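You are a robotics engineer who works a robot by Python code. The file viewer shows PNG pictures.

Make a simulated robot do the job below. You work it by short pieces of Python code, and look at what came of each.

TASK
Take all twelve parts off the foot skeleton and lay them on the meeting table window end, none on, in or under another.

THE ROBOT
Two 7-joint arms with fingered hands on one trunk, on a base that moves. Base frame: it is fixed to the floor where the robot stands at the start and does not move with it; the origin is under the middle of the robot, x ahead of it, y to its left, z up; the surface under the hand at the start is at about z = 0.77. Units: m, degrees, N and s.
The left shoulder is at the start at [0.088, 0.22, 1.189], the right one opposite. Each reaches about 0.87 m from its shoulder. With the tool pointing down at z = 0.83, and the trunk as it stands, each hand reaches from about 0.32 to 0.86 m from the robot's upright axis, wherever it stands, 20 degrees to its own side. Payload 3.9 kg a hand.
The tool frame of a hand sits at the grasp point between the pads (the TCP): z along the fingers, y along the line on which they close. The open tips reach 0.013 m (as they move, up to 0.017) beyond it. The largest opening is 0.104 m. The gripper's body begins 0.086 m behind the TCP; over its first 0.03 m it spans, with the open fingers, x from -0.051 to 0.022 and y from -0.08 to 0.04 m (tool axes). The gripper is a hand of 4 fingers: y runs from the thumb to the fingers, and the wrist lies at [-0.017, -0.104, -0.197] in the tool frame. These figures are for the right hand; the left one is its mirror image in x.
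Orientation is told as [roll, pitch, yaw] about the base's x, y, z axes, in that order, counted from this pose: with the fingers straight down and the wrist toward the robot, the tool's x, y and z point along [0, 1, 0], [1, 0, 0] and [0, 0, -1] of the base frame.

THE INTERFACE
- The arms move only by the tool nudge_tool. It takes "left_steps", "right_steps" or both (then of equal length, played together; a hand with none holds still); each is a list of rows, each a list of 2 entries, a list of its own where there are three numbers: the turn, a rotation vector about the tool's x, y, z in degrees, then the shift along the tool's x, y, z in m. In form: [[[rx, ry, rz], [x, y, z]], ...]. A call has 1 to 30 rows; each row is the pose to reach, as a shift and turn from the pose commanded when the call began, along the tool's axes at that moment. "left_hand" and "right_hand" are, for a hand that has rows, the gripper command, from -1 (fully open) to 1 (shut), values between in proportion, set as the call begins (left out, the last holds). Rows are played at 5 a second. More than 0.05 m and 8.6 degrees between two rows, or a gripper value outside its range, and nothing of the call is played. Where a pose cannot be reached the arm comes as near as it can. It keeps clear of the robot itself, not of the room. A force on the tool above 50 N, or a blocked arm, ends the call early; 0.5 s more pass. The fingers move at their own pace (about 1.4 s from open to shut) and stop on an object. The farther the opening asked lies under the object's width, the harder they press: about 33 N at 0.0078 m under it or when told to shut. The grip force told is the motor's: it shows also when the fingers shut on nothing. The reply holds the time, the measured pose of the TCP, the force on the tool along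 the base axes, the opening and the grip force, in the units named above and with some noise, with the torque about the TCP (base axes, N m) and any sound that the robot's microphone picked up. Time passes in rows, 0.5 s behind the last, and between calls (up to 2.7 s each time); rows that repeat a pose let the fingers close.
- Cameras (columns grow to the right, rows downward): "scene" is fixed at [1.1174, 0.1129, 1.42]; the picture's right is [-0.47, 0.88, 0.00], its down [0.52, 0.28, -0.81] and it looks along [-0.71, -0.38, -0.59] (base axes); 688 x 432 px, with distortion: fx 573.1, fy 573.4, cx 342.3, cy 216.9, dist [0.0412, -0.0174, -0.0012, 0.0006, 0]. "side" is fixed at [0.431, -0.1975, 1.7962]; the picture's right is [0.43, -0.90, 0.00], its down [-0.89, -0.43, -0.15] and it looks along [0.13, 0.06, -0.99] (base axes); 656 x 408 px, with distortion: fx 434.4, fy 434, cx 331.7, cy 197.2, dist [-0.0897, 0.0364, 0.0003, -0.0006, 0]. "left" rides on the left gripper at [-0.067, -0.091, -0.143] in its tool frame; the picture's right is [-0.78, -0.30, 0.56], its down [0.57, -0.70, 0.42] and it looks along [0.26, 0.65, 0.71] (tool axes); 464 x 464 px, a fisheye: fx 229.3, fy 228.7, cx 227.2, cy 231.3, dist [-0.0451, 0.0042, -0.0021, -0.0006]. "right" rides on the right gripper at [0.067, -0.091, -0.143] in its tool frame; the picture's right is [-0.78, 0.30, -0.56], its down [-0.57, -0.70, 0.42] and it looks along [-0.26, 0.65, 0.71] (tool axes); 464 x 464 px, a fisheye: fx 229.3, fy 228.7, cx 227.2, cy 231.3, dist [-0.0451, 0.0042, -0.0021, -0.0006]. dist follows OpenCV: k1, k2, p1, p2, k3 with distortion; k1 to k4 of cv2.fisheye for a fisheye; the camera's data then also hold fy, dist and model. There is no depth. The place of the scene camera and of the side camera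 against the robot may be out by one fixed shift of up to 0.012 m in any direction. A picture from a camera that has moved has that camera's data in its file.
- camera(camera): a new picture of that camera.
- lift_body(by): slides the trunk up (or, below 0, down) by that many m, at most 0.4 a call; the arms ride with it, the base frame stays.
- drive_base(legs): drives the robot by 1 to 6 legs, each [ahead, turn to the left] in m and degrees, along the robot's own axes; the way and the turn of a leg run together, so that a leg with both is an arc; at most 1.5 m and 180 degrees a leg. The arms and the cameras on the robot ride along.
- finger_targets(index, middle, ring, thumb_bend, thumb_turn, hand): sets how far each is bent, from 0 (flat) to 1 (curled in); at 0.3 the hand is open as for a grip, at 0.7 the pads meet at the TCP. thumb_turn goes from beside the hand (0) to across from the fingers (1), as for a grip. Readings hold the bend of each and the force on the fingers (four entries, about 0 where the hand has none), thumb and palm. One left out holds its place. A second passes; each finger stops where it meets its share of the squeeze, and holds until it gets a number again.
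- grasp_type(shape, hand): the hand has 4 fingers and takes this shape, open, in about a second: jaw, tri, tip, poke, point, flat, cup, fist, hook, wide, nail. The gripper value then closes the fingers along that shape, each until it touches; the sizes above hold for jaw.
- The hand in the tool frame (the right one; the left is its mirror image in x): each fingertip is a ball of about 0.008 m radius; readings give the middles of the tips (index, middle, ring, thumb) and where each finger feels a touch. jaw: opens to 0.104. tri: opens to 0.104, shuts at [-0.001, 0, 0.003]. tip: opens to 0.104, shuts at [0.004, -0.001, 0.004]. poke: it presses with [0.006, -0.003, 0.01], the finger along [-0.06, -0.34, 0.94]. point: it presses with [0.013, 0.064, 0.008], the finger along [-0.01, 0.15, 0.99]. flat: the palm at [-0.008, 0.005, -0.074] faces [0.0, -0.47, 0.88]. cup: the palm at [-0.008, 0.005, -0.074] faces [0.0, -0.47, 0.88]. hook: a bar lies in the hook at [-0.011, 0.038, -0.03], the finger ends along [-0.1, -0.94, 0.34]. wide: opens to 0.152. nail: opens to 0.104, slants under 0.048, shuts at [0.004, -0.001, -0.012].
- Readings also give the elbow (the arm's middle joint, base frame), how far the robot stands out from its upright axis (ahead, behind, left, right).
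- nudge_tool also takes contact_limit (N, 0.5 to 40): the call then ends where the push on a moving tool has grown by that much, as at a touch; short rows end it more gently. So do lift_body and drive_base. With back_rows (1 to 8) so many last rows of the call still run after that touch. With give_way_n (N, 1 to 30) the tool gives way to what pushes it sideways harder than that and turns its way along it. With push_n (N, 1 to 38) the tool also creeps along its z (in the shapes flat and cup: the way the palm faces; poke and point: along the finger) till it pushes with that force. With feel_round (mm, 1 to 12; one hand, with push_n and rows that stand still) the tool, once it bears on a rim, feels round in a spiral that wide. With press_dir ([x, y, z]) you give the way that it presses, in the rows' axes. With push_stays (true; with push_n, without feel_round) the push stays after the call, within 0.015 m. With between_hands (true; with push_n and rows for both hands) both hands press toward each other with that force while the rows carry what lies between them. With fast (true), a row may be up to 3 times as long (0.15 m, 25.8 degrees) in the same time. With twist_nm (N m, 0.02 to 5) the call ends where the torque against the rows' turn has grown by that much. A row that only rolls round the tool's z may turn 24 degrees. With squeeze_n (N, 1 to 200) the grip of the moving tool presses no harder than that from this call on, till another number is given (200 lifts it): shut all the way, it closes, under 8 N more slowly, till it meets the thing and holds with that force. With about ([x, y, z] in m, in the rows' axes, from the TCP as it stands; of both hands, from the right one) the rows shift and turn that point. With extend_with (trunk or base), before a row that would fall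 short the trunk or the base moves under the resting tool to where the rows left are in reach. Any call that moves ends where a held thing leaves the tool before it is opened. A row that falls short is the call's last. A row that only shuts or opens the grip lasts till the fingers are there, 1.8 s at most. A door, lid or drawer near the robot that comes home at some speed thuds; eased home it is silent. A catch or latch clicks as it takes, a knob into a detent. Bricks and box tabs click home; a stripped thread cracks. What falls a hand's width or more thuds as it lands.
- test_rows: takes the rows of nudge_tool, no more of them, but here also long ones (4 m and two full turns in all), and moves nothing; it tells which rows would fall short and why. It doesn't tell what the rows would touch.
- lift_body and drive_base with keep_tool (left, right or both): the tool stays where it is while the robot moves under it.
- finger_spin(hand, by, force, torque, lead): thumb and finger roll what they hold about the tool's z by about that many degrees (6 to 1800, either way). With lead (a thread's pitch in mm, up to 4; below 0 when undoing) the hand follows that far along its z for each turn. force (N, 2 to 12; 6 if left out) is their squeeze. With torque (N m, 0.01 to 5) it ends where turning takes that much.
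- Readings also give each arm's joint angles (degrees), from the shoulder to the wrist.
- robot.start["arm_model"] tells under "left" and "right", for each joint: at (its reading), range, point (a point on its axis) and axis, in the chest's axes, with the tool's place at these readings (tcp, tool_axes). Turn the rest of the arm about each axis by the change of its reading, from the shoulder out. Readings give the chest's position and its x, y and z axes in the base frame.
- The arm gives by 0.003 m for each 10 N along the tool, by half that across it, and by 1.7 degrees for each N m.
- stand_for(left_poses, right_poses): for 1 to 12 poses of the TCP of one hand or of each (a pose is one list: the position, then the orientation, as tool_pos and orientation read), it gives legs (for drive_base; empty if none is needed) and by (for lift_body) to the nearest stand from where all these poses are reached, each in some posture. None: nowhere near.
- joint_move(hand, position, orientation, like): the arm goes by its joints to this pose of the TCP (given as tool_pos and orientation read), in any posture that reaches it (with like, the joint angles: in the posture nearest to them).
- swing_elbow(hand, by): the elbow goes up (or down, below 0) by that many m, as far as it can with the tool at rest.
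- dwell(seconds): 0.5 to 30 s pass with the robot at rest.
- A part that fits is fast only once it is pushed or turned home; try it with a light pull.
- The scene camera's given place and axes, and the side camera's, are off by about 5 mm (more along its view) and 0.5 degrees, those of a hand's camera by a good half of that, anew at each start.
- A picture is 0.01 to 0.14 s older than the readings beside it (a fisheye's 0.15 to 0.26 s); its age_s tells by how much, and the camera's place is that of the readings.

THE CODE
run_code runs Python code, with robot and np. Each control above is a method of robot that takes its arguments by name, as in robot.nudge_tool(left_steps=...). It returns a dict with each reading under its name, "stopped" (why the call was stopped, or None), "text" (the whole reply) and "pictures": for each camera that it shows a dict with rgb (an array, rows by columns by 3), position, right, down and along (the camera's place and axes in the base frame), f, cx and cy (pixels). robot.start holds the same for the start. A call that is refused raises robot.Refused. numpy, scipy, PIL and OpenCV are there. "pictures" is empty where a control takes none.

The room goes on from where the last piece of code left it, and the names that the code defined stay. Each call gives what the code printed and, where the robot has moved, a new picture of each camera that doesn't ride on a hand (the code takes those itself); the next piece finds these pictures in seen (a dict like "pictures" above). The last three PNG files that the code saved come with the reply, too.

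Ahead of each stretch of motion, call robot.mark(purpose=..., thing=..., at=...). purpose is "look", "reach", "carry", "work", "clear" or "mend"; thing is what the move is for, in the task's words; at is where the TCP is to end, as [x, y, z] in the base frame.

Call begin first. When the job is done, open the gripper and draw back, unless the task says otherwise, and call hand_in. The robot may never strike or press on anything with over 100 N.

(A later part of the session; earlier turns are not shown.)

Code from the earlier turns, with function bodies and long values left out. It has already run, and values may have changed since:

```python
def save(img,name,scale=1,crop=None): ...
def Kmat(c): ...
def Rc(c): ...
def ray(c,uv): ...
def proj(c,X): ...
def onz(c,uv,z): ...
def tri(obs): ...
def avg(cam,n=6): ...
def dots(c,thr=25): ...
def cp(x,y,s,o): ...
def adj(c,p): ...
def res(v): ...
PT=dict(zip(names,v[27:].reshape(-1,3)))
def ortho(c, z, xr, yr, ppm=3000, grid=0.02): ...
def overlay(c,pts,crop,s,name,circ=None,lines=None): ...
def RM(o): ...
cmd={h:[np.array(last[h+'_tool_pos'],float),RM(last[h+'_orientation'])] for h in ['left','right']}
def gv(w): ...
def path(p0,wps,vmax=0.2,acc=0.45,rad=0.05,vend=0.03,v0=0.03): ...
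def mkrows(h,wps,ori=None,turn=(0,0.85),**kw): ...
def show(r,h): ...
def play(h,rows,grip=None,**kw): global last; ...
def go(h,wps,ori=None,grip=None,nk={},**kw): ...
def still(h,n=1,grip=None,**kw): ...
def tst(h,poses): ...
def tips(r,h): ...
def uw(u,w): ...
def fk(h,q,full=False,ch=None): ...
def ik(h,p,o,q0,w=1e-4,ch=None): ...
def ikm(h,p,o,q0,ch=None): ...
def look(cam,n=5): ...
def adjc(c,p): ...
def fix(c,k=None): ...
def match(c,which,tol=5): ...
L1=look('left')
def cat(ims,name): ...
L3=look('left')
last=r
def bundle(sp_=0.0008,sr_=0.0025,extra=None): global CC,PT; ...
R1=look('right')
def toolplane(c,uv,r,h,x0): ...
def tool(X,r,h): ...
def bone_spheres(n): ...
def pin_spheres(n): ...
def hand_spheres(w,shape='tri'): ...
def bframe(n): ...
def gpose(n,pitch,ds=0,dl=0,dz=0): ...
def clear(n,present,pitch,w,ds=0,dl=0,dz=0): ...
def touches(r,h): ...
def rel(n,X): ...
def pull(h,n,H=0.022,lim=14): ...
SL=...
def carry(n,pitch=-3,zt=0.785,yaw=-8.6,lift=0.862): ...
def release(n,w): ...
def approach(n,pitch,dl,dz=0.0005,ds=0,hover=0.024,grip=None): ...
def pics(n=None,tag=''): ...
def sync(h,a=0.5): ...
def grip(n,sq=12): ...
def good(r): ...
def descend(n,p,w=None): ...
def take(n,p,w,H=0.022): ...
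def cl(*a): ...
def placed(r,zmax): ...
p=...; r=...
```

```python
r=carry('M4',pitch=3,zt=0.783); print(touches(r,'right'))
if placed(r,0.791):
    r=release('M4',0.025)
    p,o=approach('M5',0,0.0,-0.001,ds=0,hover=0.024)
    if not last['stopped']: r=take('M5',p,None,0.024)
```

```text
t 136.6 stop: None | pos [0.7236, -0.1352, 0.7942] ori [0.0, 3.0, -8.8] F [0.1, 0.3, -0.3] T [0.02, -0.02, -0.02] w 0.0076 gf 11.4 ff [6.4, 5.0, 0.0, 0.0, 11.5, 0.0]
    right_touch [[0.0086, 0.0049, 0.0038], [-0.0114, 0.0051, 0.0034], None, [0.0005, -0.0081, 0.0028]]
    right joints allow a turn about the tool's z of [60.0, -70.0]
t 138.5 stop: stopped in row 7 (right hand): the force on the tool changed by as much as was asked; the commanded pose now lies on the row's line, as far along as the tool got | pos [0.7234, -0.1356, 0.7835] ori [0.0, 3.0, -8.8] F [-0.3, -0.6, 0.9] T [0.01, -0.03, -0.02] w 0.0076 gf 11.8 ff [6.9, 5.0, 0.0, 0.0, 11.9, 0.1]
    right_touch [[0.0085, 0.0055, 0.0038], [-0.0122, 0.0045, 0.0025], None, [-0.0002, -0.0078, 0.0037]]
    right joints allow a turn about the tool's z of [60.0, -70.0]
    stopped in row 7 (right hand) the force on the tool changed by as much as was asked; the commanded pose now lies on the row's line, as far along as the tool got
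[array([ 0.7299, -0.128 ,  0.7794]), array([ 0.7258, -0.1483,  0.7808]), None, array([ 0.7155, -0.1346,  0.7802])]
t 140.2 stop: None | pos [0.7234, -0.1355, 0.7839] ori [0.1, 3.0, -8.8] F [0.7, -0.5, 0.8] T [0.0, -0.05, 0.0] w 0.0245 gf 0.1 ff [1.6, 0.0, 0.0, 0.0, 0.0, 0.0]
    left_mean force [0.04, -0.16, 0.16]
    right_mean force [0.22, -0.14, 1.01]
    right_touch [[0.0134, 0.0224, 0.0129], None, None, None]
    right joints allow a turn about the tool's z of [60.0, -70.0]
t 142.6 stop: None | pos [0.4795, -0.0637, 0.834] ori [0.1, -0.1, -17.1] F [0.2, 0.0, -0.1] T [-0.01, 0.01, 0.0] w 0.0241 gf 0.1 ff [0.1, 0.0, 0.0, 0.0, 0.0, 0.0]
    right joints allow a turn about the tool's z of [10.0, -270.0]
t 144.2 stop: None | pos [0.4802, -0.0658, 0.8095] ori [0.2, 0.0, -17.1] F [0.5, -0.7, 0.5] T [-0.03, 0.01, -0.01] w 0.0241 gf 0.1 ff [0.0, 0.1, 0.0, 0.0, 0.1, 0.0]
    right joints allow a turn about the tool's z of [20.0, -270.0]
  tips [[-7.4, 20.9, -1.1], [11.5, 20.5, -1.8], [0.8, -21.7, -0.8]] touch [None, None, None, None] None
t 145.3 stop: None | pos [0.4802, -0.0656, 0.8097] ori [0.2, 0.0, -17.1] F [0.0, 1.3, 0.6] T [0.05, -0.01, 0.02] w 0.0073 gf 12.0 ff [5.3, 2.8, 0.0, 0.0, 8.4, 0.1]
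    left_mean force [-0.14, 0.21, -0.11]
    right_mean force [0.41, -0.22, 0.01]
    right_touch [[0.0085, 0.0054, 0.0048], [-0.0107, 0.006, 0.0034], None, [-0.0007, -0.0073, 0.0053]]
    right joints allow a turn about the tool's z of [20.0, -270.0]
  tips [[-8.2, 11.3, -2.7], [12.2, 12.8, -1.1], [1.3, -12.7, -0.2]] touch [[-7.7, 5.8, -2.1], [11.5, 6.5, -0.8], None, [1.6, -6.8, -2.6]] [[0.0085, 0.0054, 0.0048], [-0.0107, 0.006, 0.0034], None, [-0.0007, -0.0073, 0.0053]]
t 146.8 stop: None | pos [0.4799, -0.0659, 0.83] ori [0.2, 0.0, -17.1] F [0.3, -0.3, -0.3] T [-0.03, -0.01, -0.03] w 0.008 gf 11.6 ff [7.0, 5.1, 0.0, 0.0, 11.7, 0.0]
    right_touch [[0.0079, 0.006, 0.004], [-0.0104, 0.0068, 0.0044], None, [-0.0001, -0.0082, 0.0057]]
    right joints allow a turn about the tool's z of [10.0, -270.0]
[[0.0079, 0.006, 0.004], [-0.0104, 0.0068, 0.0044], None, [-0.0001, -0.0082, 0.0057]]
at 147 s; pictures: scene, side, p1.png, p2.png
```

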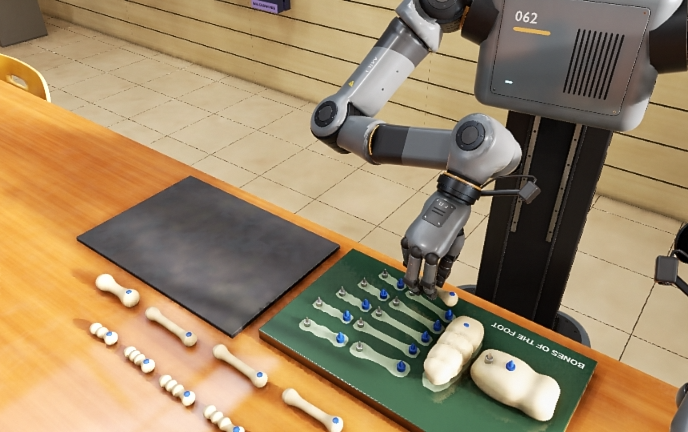

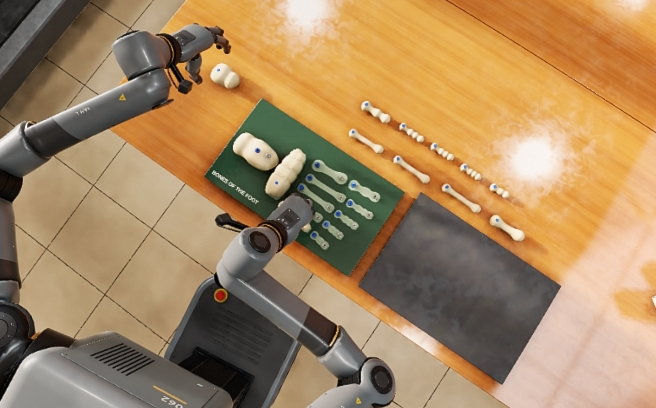

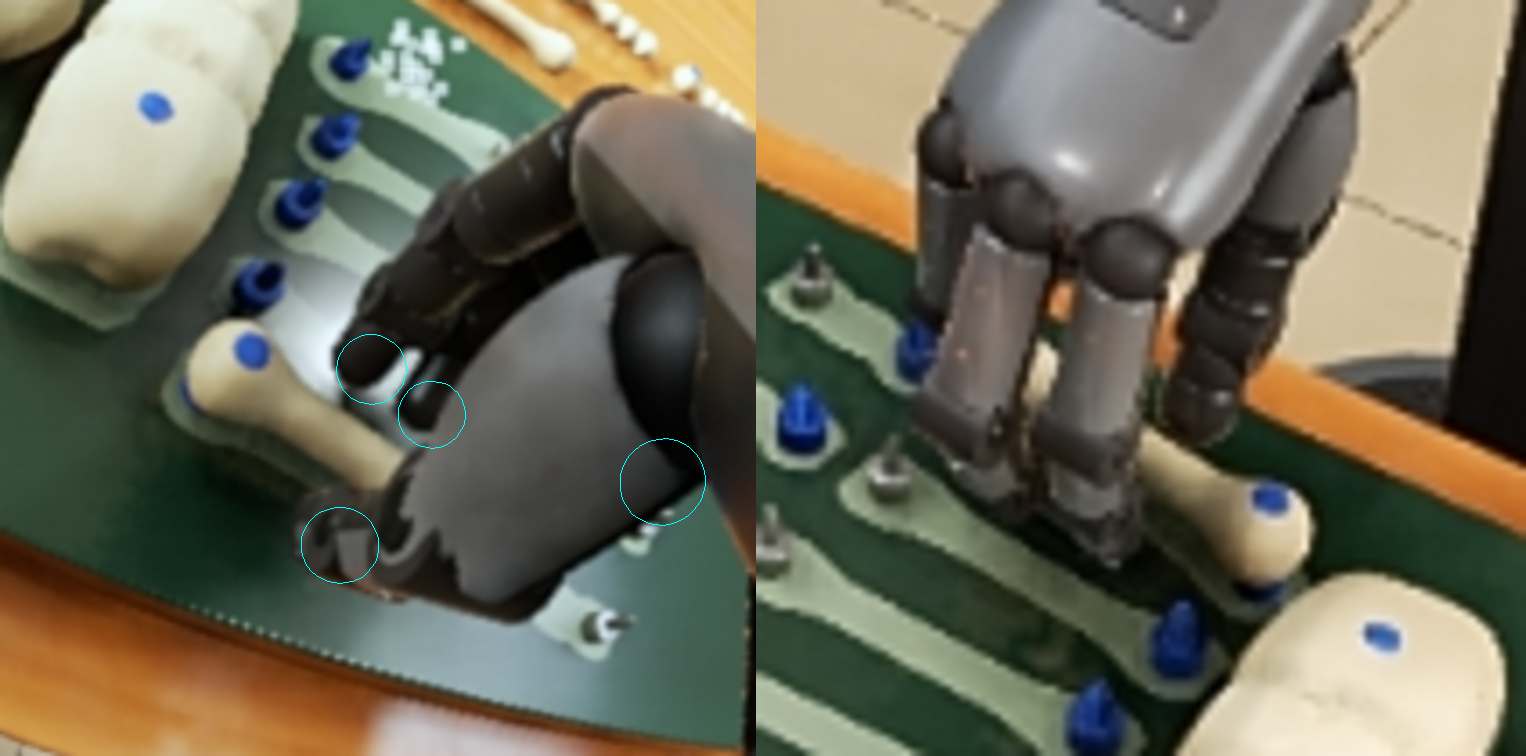

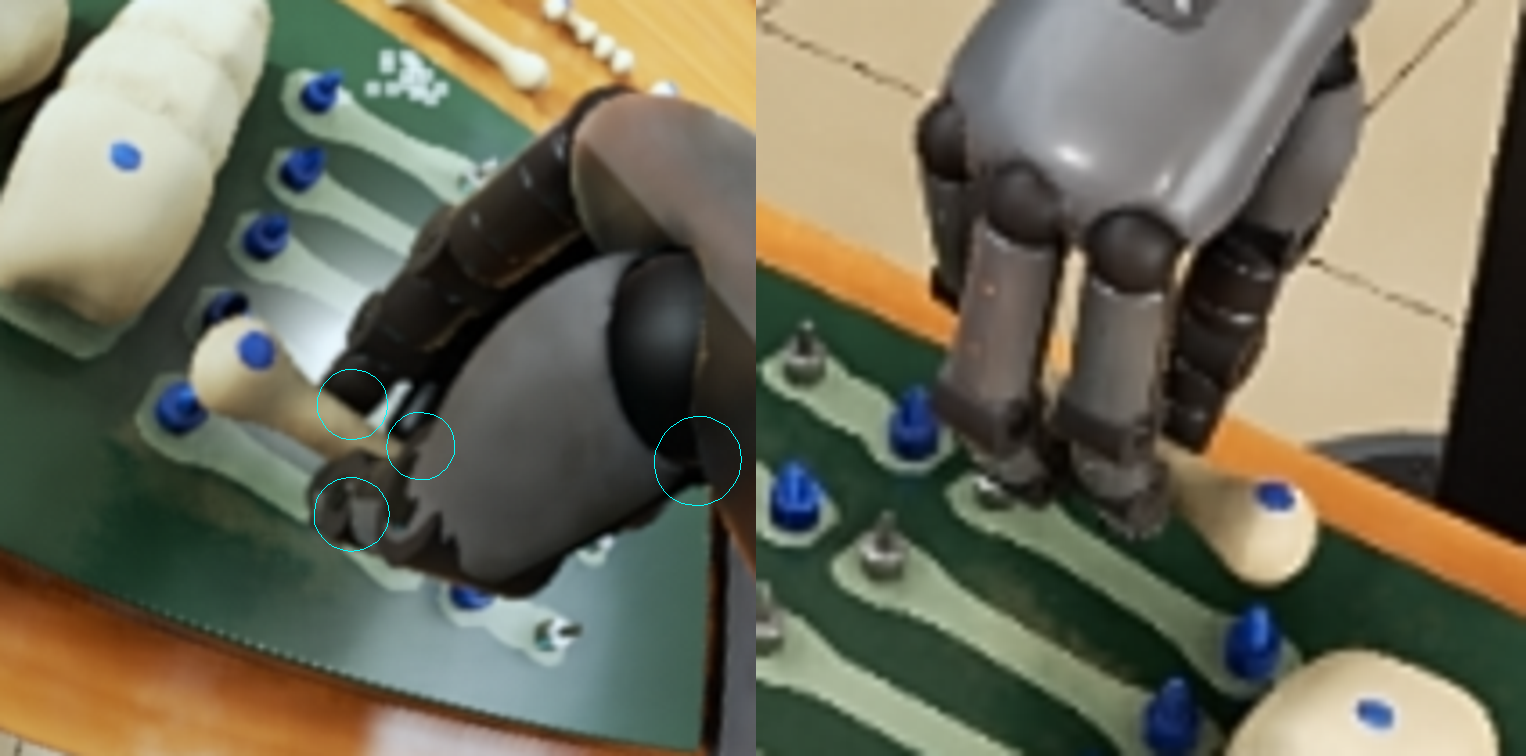

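```python
SL['M5']=(0.735,0.10)
print(tst('right',[([0.48,-0.065,0.872],[0,0,-17]),(np.r_[uw(*SL['M5']),0.86],[0,0,-8.6]),(np.r_[uw(*SL['M5']),0.777],[0,0,-8.6]),(np.r_[uw(*SL['M5']),0.86],[0,0,-8.6]),([0.54,-0.40,0.95],[0,0,-8.6])]))
r=carry('M5',pitch=0,zt=0.784,lift=0.872); print(touches(r,'right'))
if placed(r,0.791):
    r=release('M5',0.028)
    p0=cmd['right'][0]
    robot.mark(purpose='clear',thing='fifth metatarsal',at=[0.54,-0.40,0.95])
    go('right',[[p0[0],p0[1],0.84]],vmax=0.15,vend=0.1)
    go('right',[[p0[0]-0.02,p0[1]-0.04,0.90],[0.54,-0.40,0.95]],None,-1.0,v0=0.08)
```

```text
every row is in reach
right fingertips at the last pose, as now bent (base frame): [[0.552, -0.395, 0.946], [0.551, -0.413, 0.946], [0.531, -0.43, 1.014], [0.526, -0.399, 0.947]]
t 149.3 stop: None | pos [0.7426, -0.0105, 0.7961] ori [-0.2, 0.0, -8.6] F [0.4, 0.5, -0.1] T [0.01, -0.02, 0.02] w 0.008 gf 11.7 ff [7.0, 4.9, 0.0, 0.0, 11.3, 0.1]
    right_touch [[0.008, 0.0057, 0.0042], [-0.0109, 0.0059, 0.0044], None, [-0.0001, -0.0078, 0.005]]
    right joints allow a turn about the tool's z of [30.0, -60.0]
t 151.3 stop: stopped in row 8 (right hand): the force on the tool changed by as much as was asked; the commanded pose now lies on the row's line, as far along as the tool got | pos [0.7426, -0.0115, 0.784] ori [-0.2, -0.1, -8.7] F [0.1, 0.9, 0.2] T [0.01, 0.0, 0.02] w 0.0067 gf 11.9 ff [7.1, 4.7, 0.0, 0.1, 12.0, 0.0]
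    right_touch [[0.0083, 0.0057, 0.0043], [-0.0107, 0.0051, 0.0041], None, [0.0005, -0.0078, 0.0045]]
    right joints allow a turn about the tool's z of [30.0, -60.0]
    stopped in row 8 (right hand) the force on the tool changed by as much as was asked; the commanded pose now lies on the row's line, as far along as the tool got
[array([ 0.7495, -0.0042,  0.7797]), array([ 0.746 , -0.0229,  0.7799]), None, array([ 0.735 , -0.0098,  0.7795])]
t 152.8 stop: None | pos [0.7427, -0.0114, 0.7836] ori [-0.2, -0.1, -8.7] F [0.4, 0.3, -0.1] T [0.03, 0.0, 0.0] w 0.0304 gf 0.1 ff [0.1, 0.0, 0.0, 0.0, 0.0, 0.0]
    left_mean force [-0.36, 0.03, 0.22]
    right_mean force [-0.09, -0.17, 0.54]
    right joints allow a turn about the tool's z of [30.0, -60.0]
t 153.9 stop: None | pos [0.7415, -0.0136, 0.8384] ori [-0.2, -0.1, -8.7] F [0.3, -0.5, -0.2] T [-0.02, 0.05, -0.01] w 0.0295 gf 0.2 ff [0.1, 0.1, 0.0, 0.0, 0.1, 0.0]
    right joints allow a turn about the tool's z of [40.0, -70.0]
t 157.1 stop: None | pos [0.54, -0.402, 0.9471] ori [0.1, -0.1, -8.5] F [-0.2, -0.2, -0.2] T [-0.01, -0.03, 0.04] w 0.0962 gf 0.1 ff [0.0, 0.1, 0.1, 0.1, 0.1, 0.1]
    right joints allow a turn about the tool's z of [130.0, -200.0]
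at 157 s; pictures: scene, side
```

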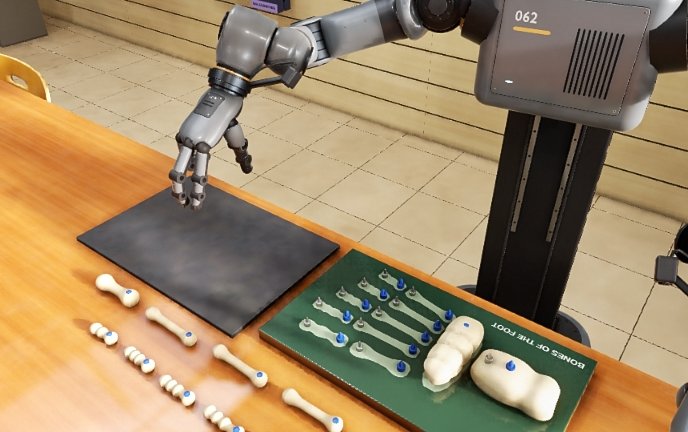

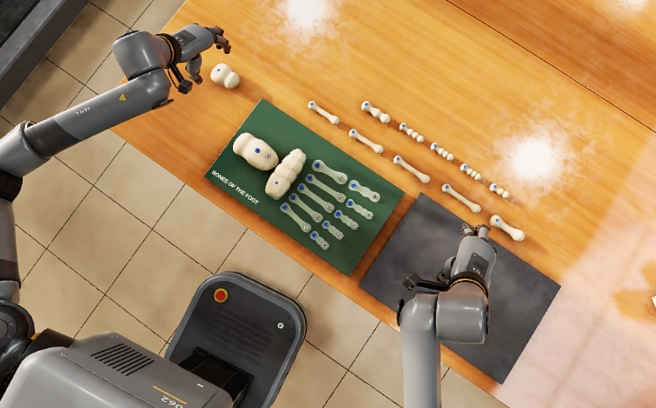

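```python
OFF=np.array([-0.0027,0.0008,0.002])
def fx(c,k=None):
    c=fix(c,k); c['position']=c['position']+OFF; return c
SD=look('side',8); SCn=look('scene',8); LL=look('left'); RR=look('right')
ims=[ortho(c,0.811,(0.48,0.66),(-0.07,0.11),2800,0.01) for c in [fx(SD),fx(L1),fx(R1)]]
cat(ims,'a.png')
ims=[ortho(c,0.811,(0.48,0.66),(-0.07,0.11),2800,0.01) for c in [fx(SCn),fx(L3),fx(LL)]]
cat(ims,'b.png')
for a,b in [((489.5,353),(267.5,156.5)),((512,360),(258.5,150.5))]:
    print(tri([(fx(SCn),a),(fx(SD),b)]))
print(PT['MID']+OFF)
```

```text
(array([0.5741, 0.0483, 0.8384]), [0.0007082932093212443, 0.000708293209321203])
(array([0.5765, 0.0748, 0.8422]), [0.003220092427664287, 0.003220092427664293])
[0.5304 0.0046 0.8284]
at 162 s; pictures: a.png, b.png
```

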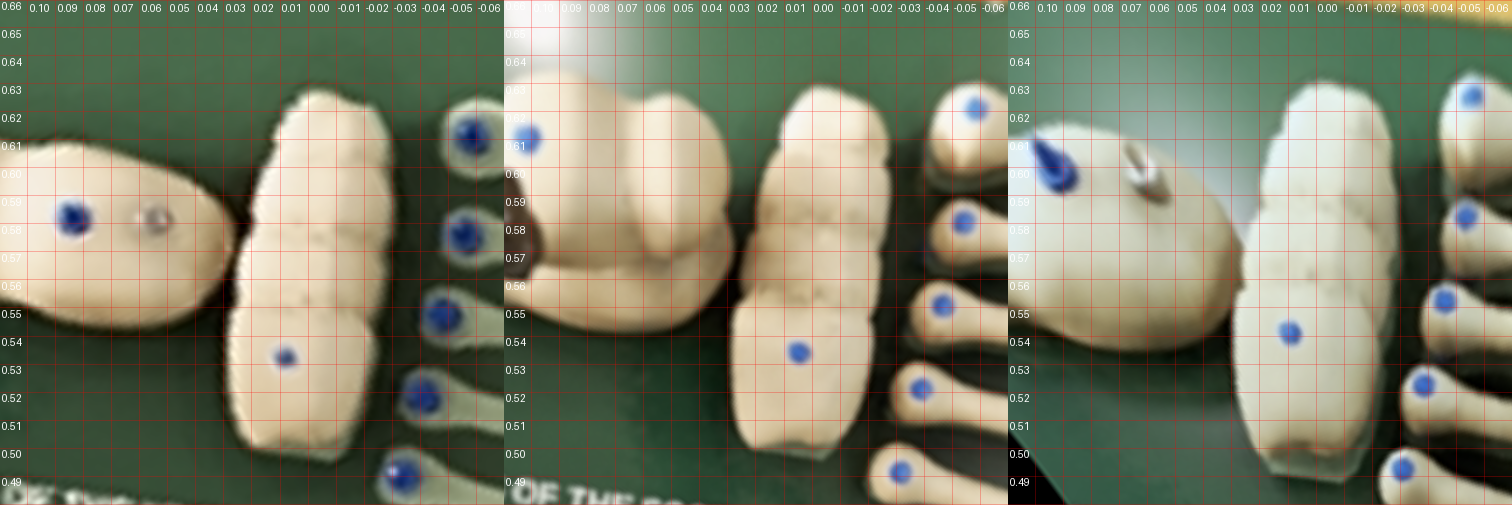

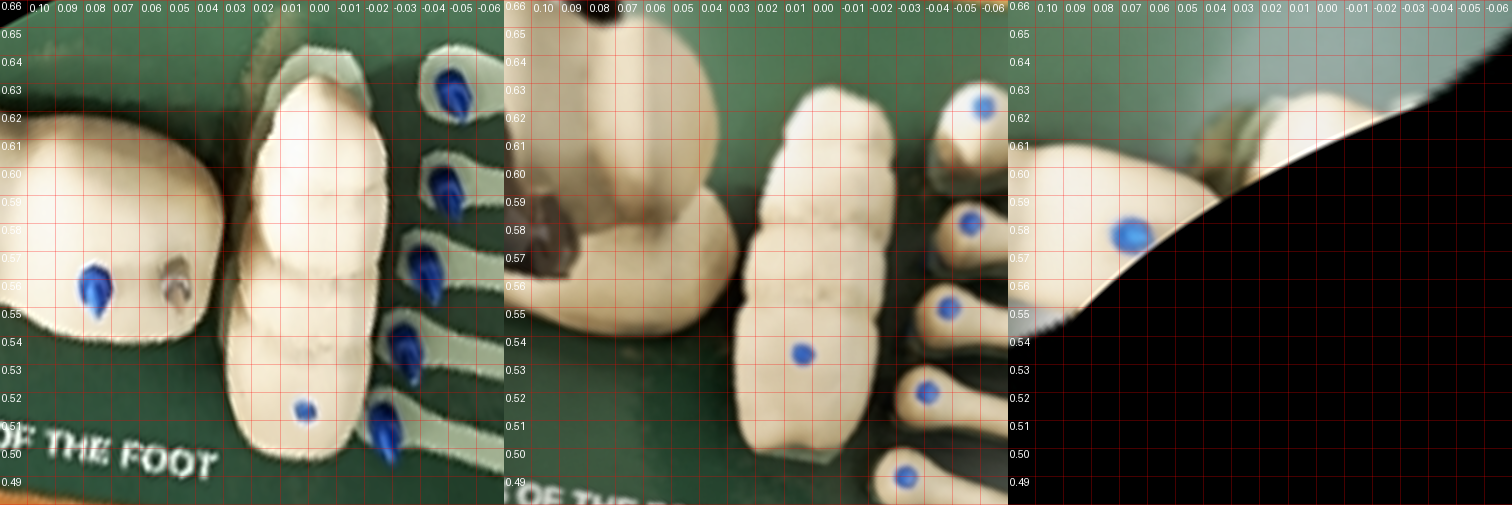

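```python
pm=np.array([0.5405,0.003,0.8165]); om=[0,0,-85]
print(tst('left',[([0.62,0.12,0.9],[0,0,-50]),([pm[0],pm[1],0.89],om),(pm,om),([pm[0],pm[1],0.89],om),([0.578,0.267,0.88],om),([0.578,0.267,0.785],om)]))
sync('left',0.7)
robot.mark(purpose='reach',thing='midfoot bones of the foot skeleton',at=pm.tolist())
r=go('left',[[pm[0],pm[1],0.897],[pm[0],pm[1],0.853]],om,gv(0.062),turn=(0,0.82),vmax=0.14,rad=0.03)
print(tips(r,'left'),r['left_joint angles'])
c=look('left'); a=overlay(fx(c),[],(130,150,380,400),3,None,[(q,0.008) for q in tips(last,'left')])
b=overlay(fx(look('scene')),[],(400,260,540,400),5.4,None,[(q,0.008) for q in tips(last,'left')]); cat([a,b],'a.png')
```

```text
every row is in reach
left fingertips at the last pose, as now bent (base frame): [[0.572, 0.223, 0.781], [0.594, 0.225, 0.781], [0.609, 0.278, 0.839], [0.575, 0.315, 0.782]]
t 166.6 stop: None | pos [0.5408, 0.0024, 0.854] ori [-0.1, 0.1, -85.1] F [-0.1, -0.7, -0.4] T [-0.02, 0.04, 0.0] w 0.0615 gf 0.0 ff [0.0, 0.0, 0.0, 0.0, 0.0, 0.1]
    left joints allow a turn about the tool's z of [160.0, -170.0]
[[ 0.5344 -0.0376  0.8508]
 [ 0.555  -0.0359  0.8497]
 [ 0.5699  0.0118  0.9086]
 [ 0.5372  0.0417  0.8507]] [56.0, 46.0, -56.3, 103.8, 86.6, -61.0, -25.2]
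at 167 s; pictures: scene, side, a.png
```

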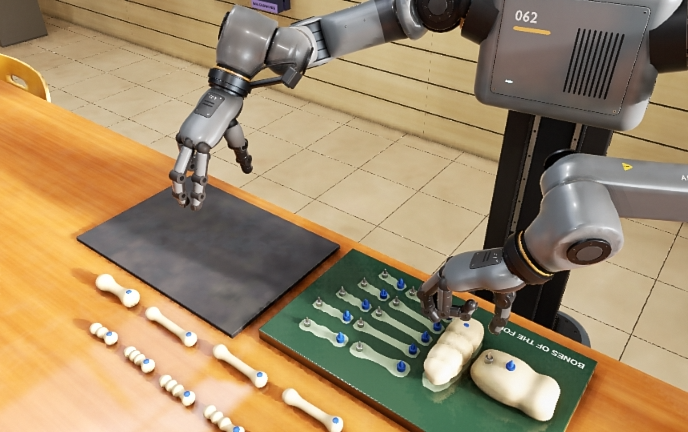

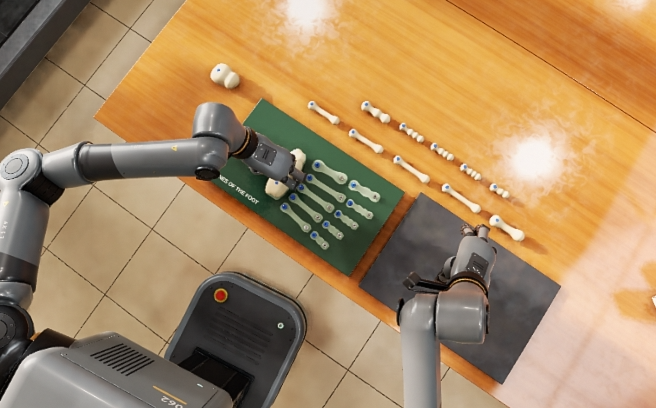

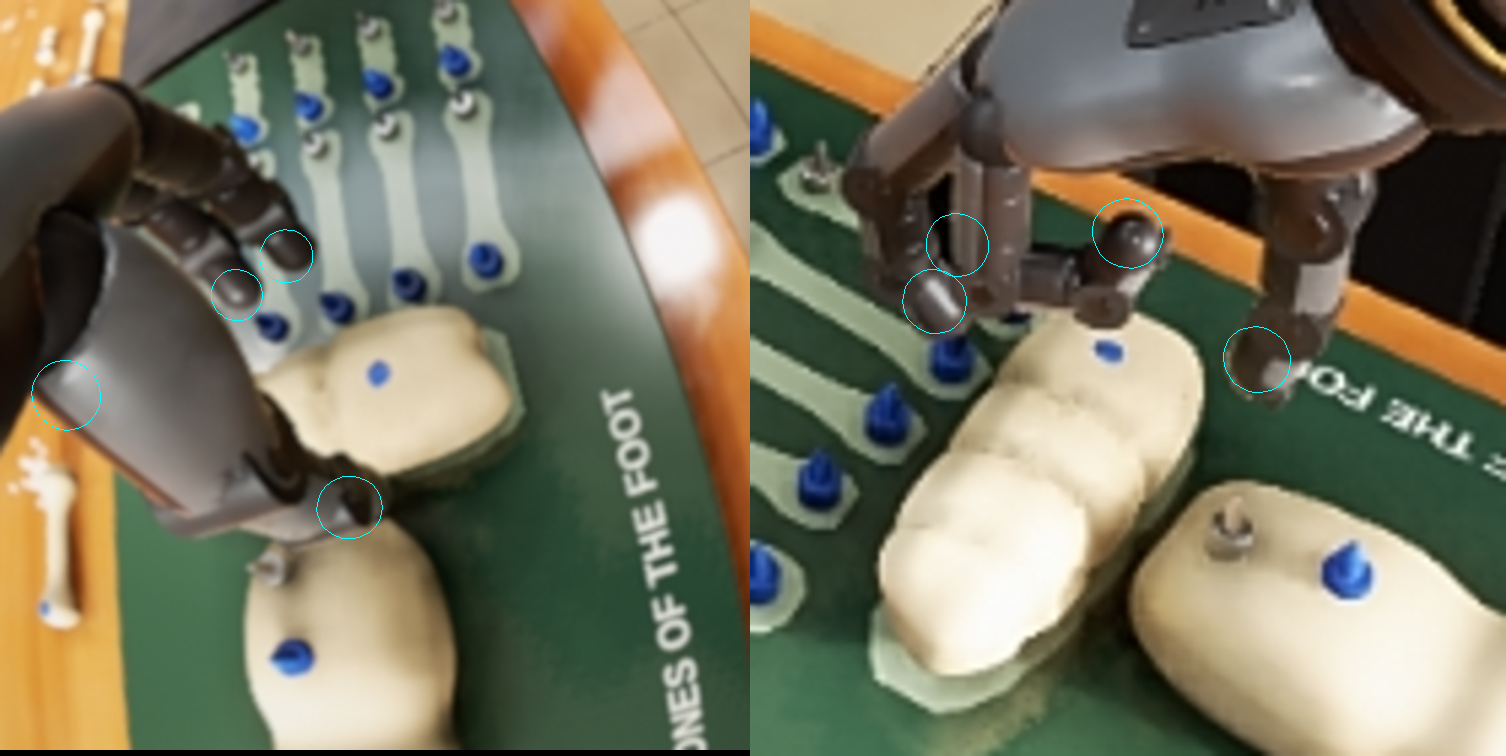

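```python
sync('left')
r=go('left',[pm],vmax=0.024,vend=0.014,v0=0.02,nk=dict(contact_limit=3.5)); print(tips(r,'left'),touches(r,'left'))
def lpics(tag=''):
    c=look('left'); a=overlay(fx(c),[],(130,150,380,400),3,None)
    b=overlay(fx(look('scene')),[],(400,260,540,400),5.4,None); cat([a,b],'l'+tag+'.png')
lpics('1')
if not r['stopped']:
    r=still('left',1,1.0,squeeze_n=24); print(tips(r,'left'),touches(r,'left')); lpics('2')
```

```text
t 171.5 stop: None | pos [0.5408, 0.0046, 0.8169] ori [-0.1, 0.0, -85.0] F [-0.2, 0.1, -0.2] T [0.01, 0.02, -0.02] w 0.0615 gf 0.1 ff [0.1, 0.0, 0.0, 0.1, 0.1, 0.0]
    left joints allow a turn about the tool's z of [150.0, -130.0]
[[ 0.5345 -0.0354  0.8138]
 [ 0.5551 -0.0337  0.8127]
 [ 0.5699  0.0142  0.8714]
 [ 0.5372  0.0439  0.8135]] [None, None, None, None]
t 174.6 stop: None | pos [0.541, 0.0039, 0.817] ori [-0.1, 0.0, -85.1] F [-1.4, -1.9, 1.0] T [-0.07, 0.0, -0.02] w 0.0414 gf 23.9 ff [12.3, 9.6, 0.1, 0.0, 20.6, 0.1]
    left_mean force [-0.3, -0.7, 0.15]
    left_touch [[-0.0081, 0.0244, 0.0052], [0.0124, 0.0287, 0.005], None, [-0.0008, -0.0228, 0.0033]]
    right_mean force [-0.14, 0.13, -0.03]
    left joints allow a turn about the tool's z of [150.0, -130.0]
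[[ 0.5341 -0.0257  0.813 ]
 [ 0.5547 -0.0289  0.8127]
 [ 0.5704  0.0132  0.876 ]
 [ 0.539   0.0318  0.8148]] [array([ 0.535 , -0.0211,  0.8118]), array([ 0.5558, -0.0236,  0.812 ]), None, array([0.5382, 0.0265, 0.8137])]
at 175 s; pictures: scene, side, l1.png, l2.png
```

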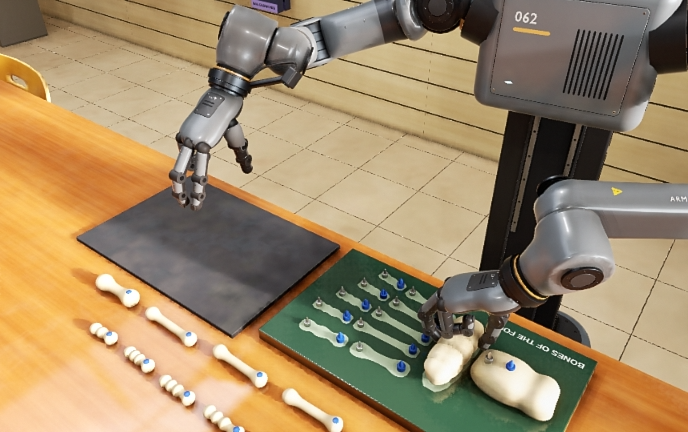

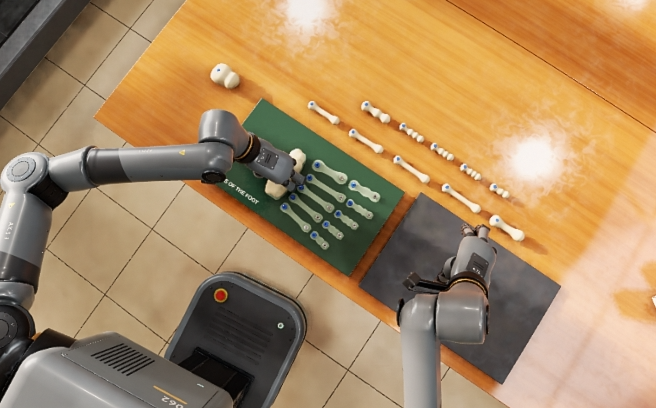

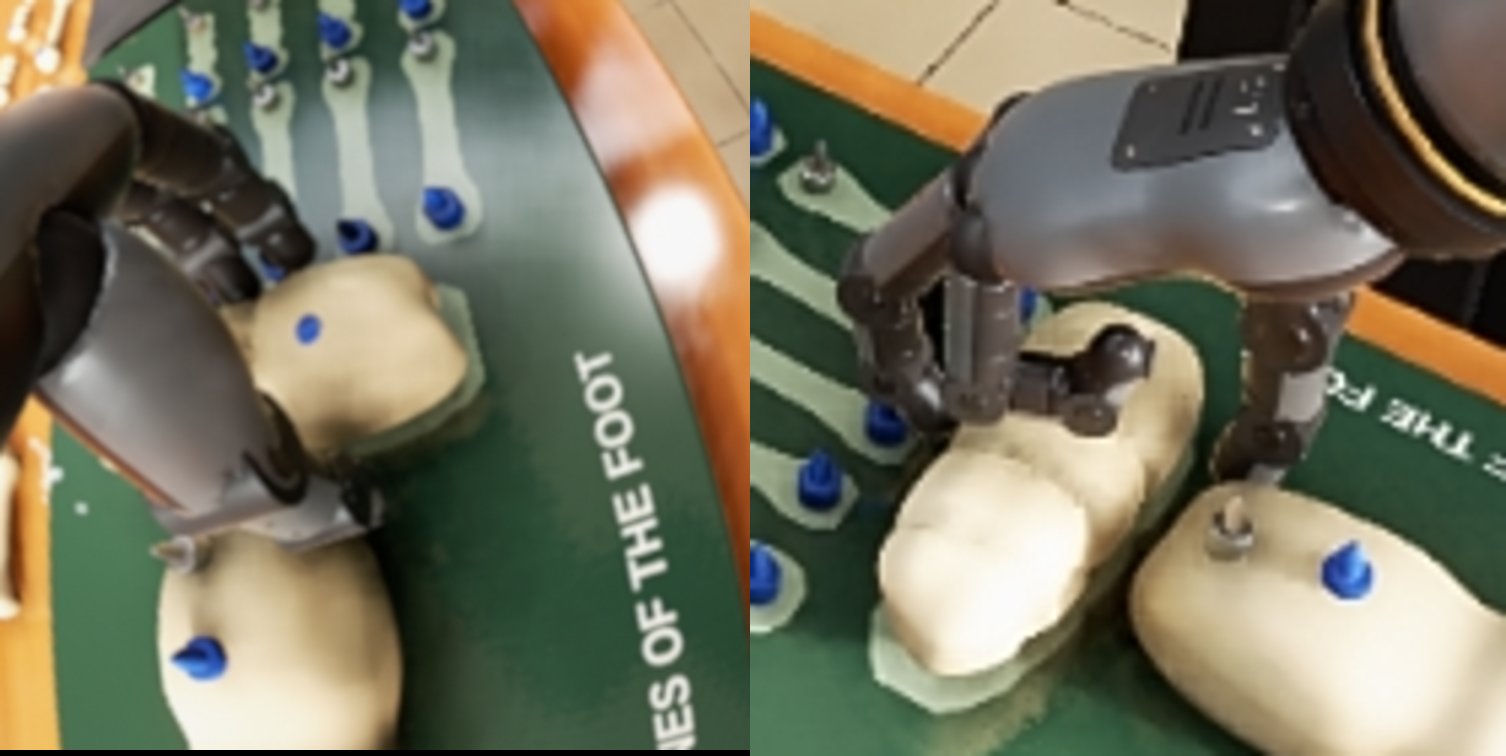

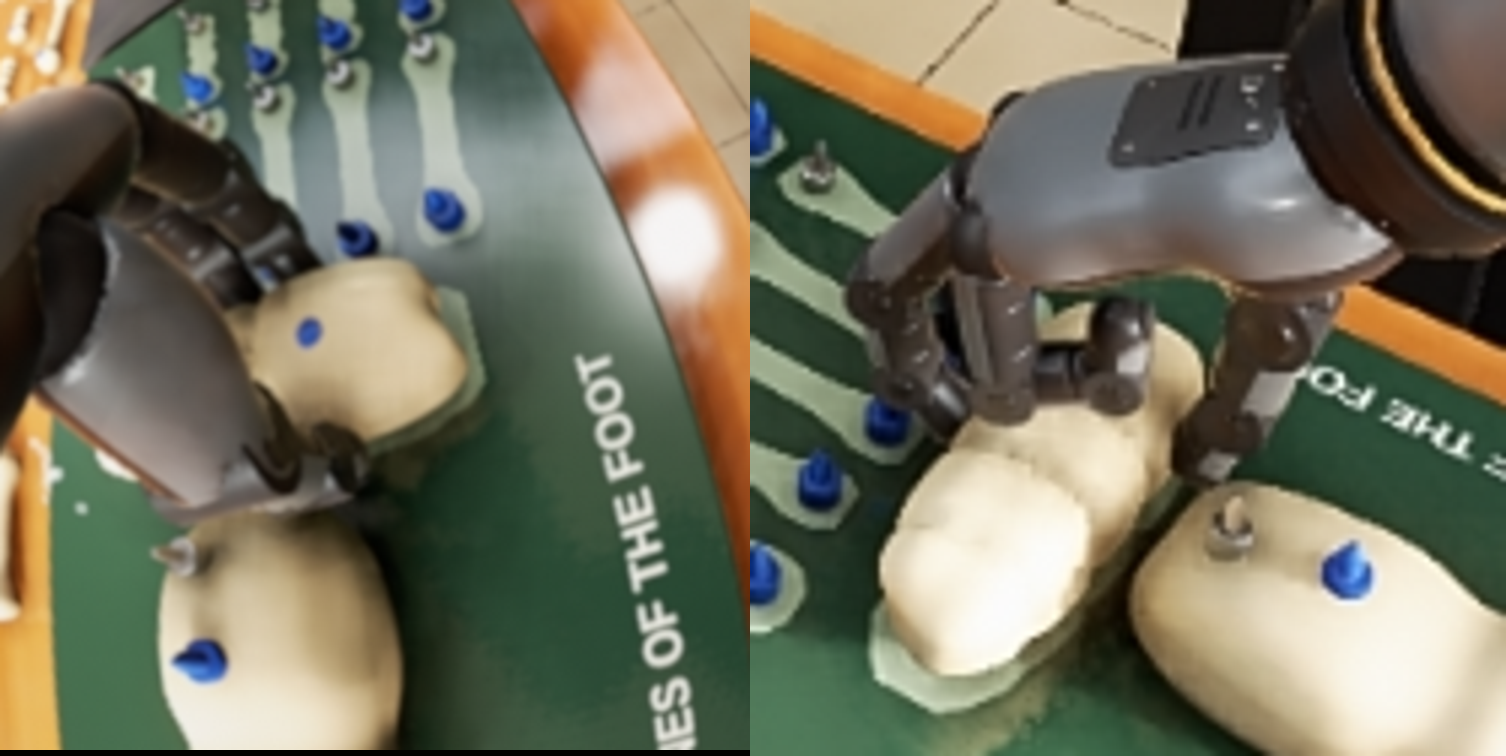

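```python
r=pull('left','midfoot bones',0.027); print(touches(r,'left')); lpics('2')
```

```text
t 177.0 stop: None | pos [0.5419, 0.0045, 0.8432] ori [-0.2, 0.1, -85.0] F [-0.1, 1.4, -1.9] T [0.01, 0.05, 0.02] w 0.0399 gf 24.0 ff [13.1, 8.0, 0.0, 0.0, 22.0, 0.1]
    left_touch [[-0.0092, 0.0244, 0.0042], [0.0122, 0.0276, 0.0047], None, [-0.002, -0.0234, 0.004]]
    left joints allow a turn about the tool's z of [160.0, -170.0]
[array([ 0.5348, -0.0206,  0.839 ]), array([ 0.5564, -0.0219,  0.8384]), None, array([0.5379, 0.0276, 0.8392])]
at 178 s; pictures: scene, side, l2.png
```

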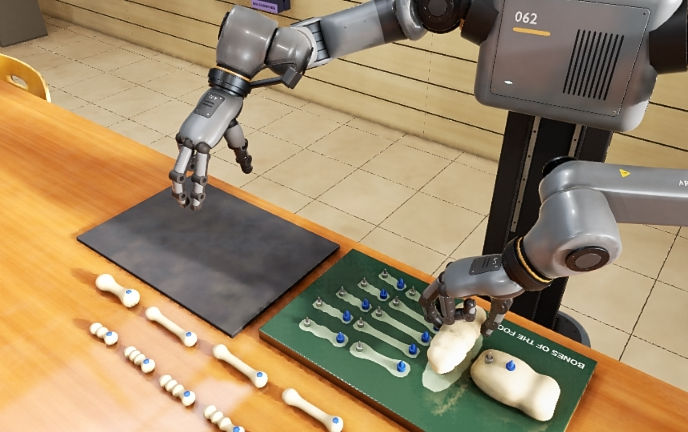

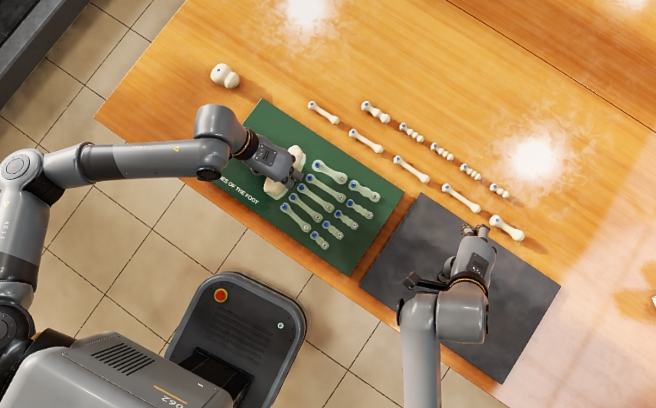

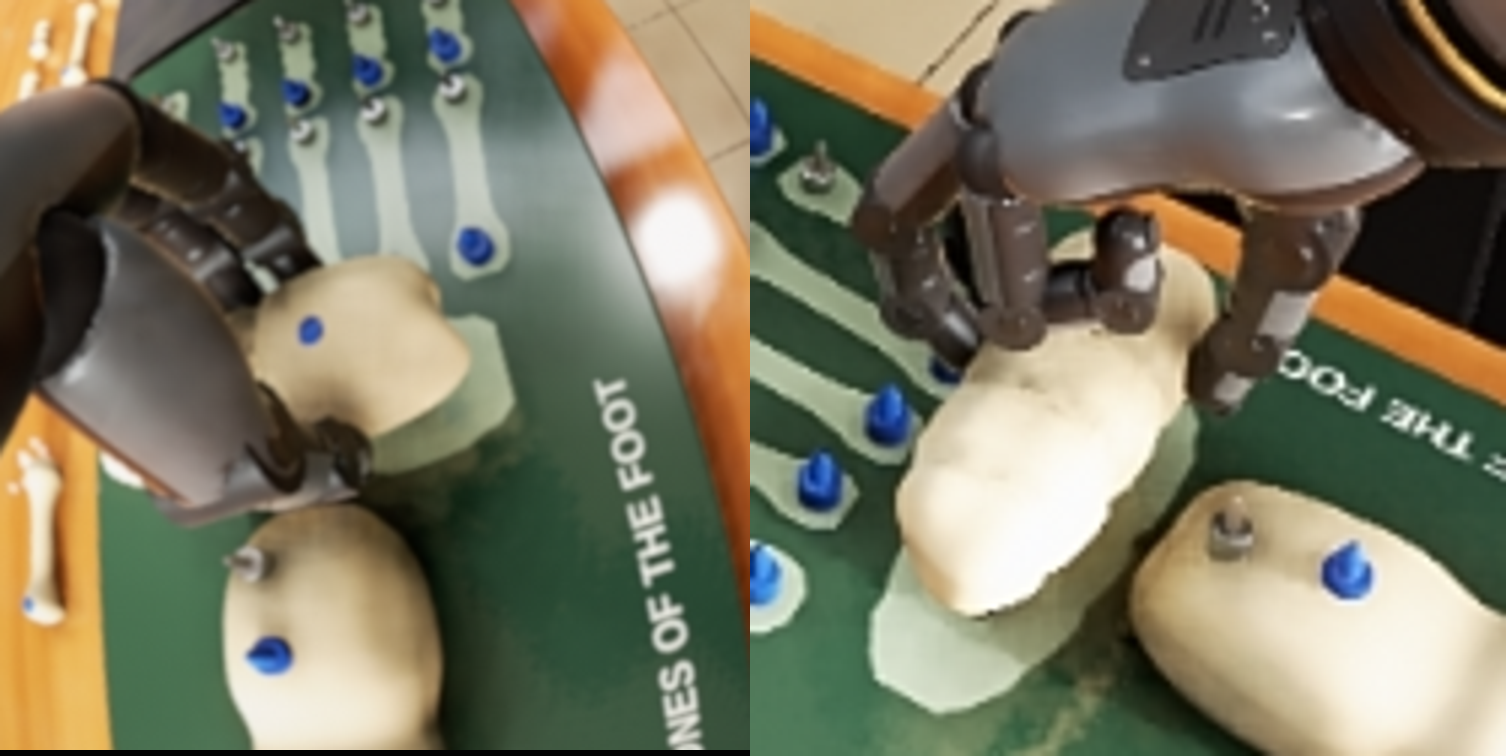

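```python
p0=cmd['left'][0]; q=uw(0.535,0.35); print(q)
robot.mark(purpose='carry',thing='midfoot bones to the meeting table',at=[q[0],q[1],0.792])
r=go('left',[[p0[0],p0[1],0.905],[q[0],q[1],0.90],[q[0],q[1],0.805]],rad=0.03,vmax=0.18)
if not r['stopped']:
    r=play('left',[[[0,0,0],[0,0,z]] for z in np.arange(0.003,0.024,0.002)],contact_limit=3.0); print(touches(r,'left'))
save(look('left')['rgb'],'a.png',2.2)
```

```text
[0.5812 0.2664]
t 180.9 stop: None | pos [0.5816, 0.2677, 0.8039] ori [-0.2, 0.0, -85.0] F [0.3, 0.7, -1.6] T [0.02, 0.06, -0.02] w 0.0392 gf 23.9 ff [11.9, 8.1, 0.1, 0.1, 19.6, 0.0]
    left_touch [[-0.009, 0.025, 0.005], [0.0123, 0.0274, 0.0054], None, [-0.0005, -0.0231, 0.005]]
    left joints allow a turn about the tool's z of [120.0, -210.0]
t 183.2 stop: stopped in row 9 (left hand): the force on the tool changed by as much as was asked; the commanded pose now lies on the row's line, as far along as the tool got | pos [0.5811, 0.2671, 0.7912] ori [-0.1, 0.1, -85.0] F [0.6, 0.5, -1.1] T [0.01, -0.07, -0.02] w 0.0395 gf 24.6 ff [11.7, 9.0, 0.1, 0.0, 20.2, 0.0]
    left_touch [[-0.009, 0.0241, 0.0051], [0.0119, 0.0266, 0.0048], None, [-0.0013, -0.0234, 0.0049]]
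    left joints allow a turn about the tool's z of [120.0, -210.0]
    stopped in row 9 (left hand) the force on the tool changed by as much as was asked; the commanded pose now lies on the row's line, as far along as the tool got
[array([0.5742, 0.2423, 0.7861]), array([0.5953, 0.2416, 0.7863]), None, array([0.5778, 0.2903, 0.7863])]
at 184 s; pictures: scene, side, a.png
```

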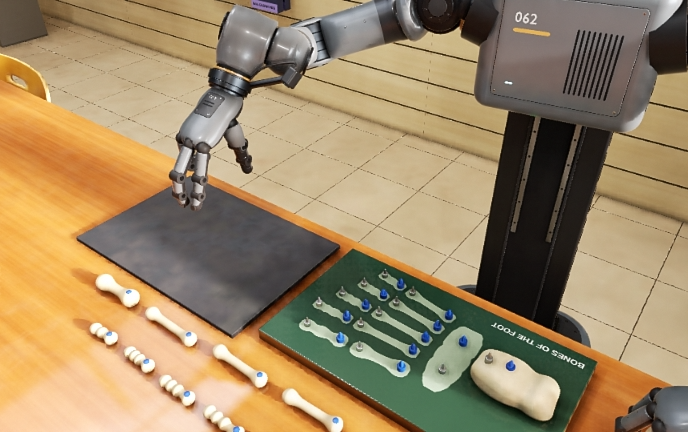

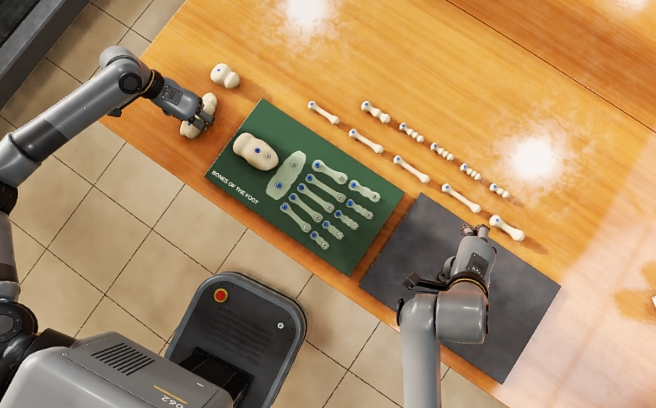

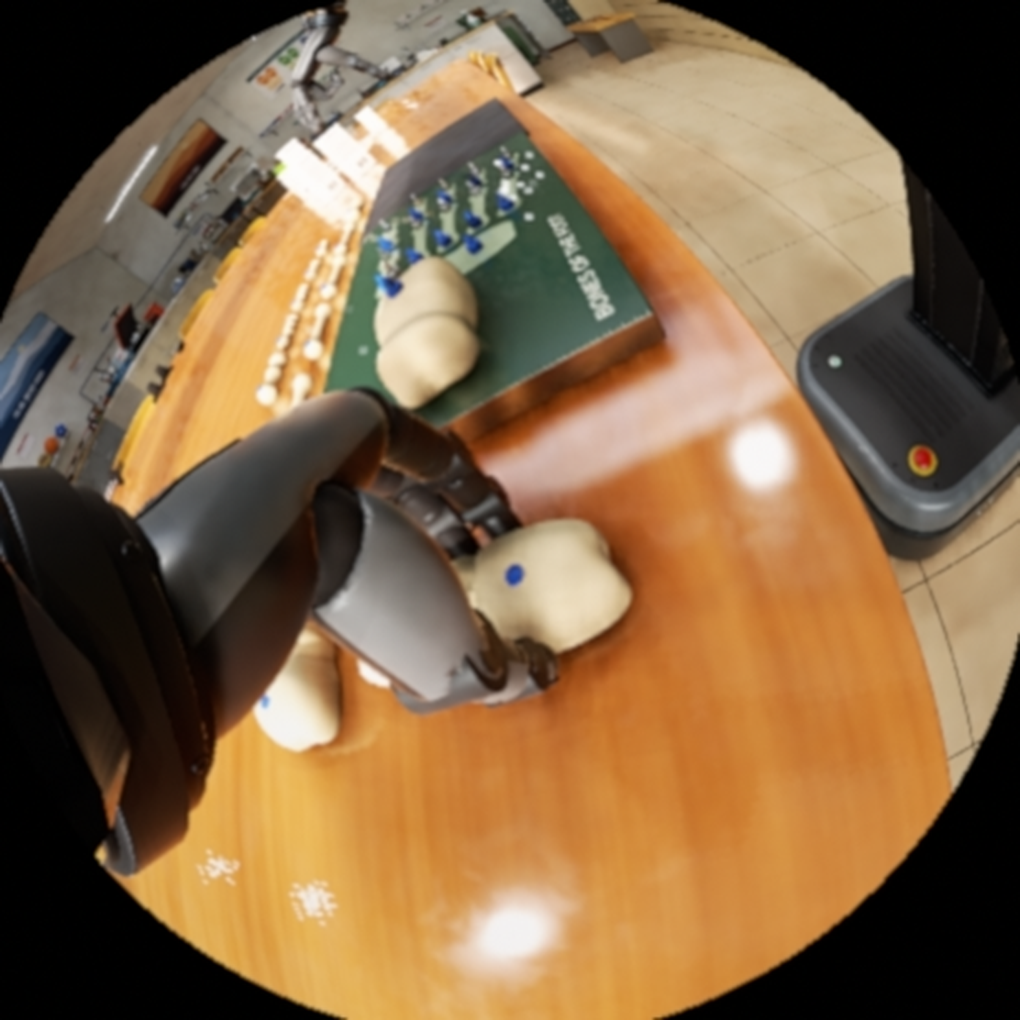

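```python
robot.mark(purpose='clear',thing='midfoot bones',at=[0.53,0.30,0.96])
r=still('left',1,gv(0.072))
p0=cmd['left'][0]
r=go('left',[[p0[0],p0[1],0.89],[0.53,0.30,0.96]],None,-1.0,vmax=0.16)
F=look('side',6)
ortho(fx(F),0.781,(0.38,0.90),(-0.65,0.42),1450,0).save('a.png')
save(look('left')['rgb'],'b.png',2.2); save(look('scene')['rgb'],'c.png',2)
```

```text
t 184.9 stop: None | pos [0.5812, 0.267, 0.7911] ori [-0.1, 0.0, -85.0] F [-0.2, 0.4, 0.0] T [-0.03, -0.02, 0.02] w 0.0744 gf 0.1 ff [0.1, 0.0, 0.0, 0.0, 0.0, 0.0]
    left_mean force [-0.03, 0.03, 0.15]
    right_mean force [-0.01, -0.09, -0.06]
    left joints allow a turn about the tool's z of [120.0, -210.0]
t 186.9 stop: None | pos [0.5288, 0.2997, 0.958] ori [-0.1, 0.0, -85.0] F [0.1, -0.3, 0.3] T [-0.01, 0.0, 0.02] w 0.1028 gf 0.1 ff [0.1, 0.0, 0.0, 0.0, 0.1, 0.1]
    left joints allow a turn about the tool's z of [130.0, -200.0]
at 190 s; pictures: scene, side, a.png, b.png, c.png
```

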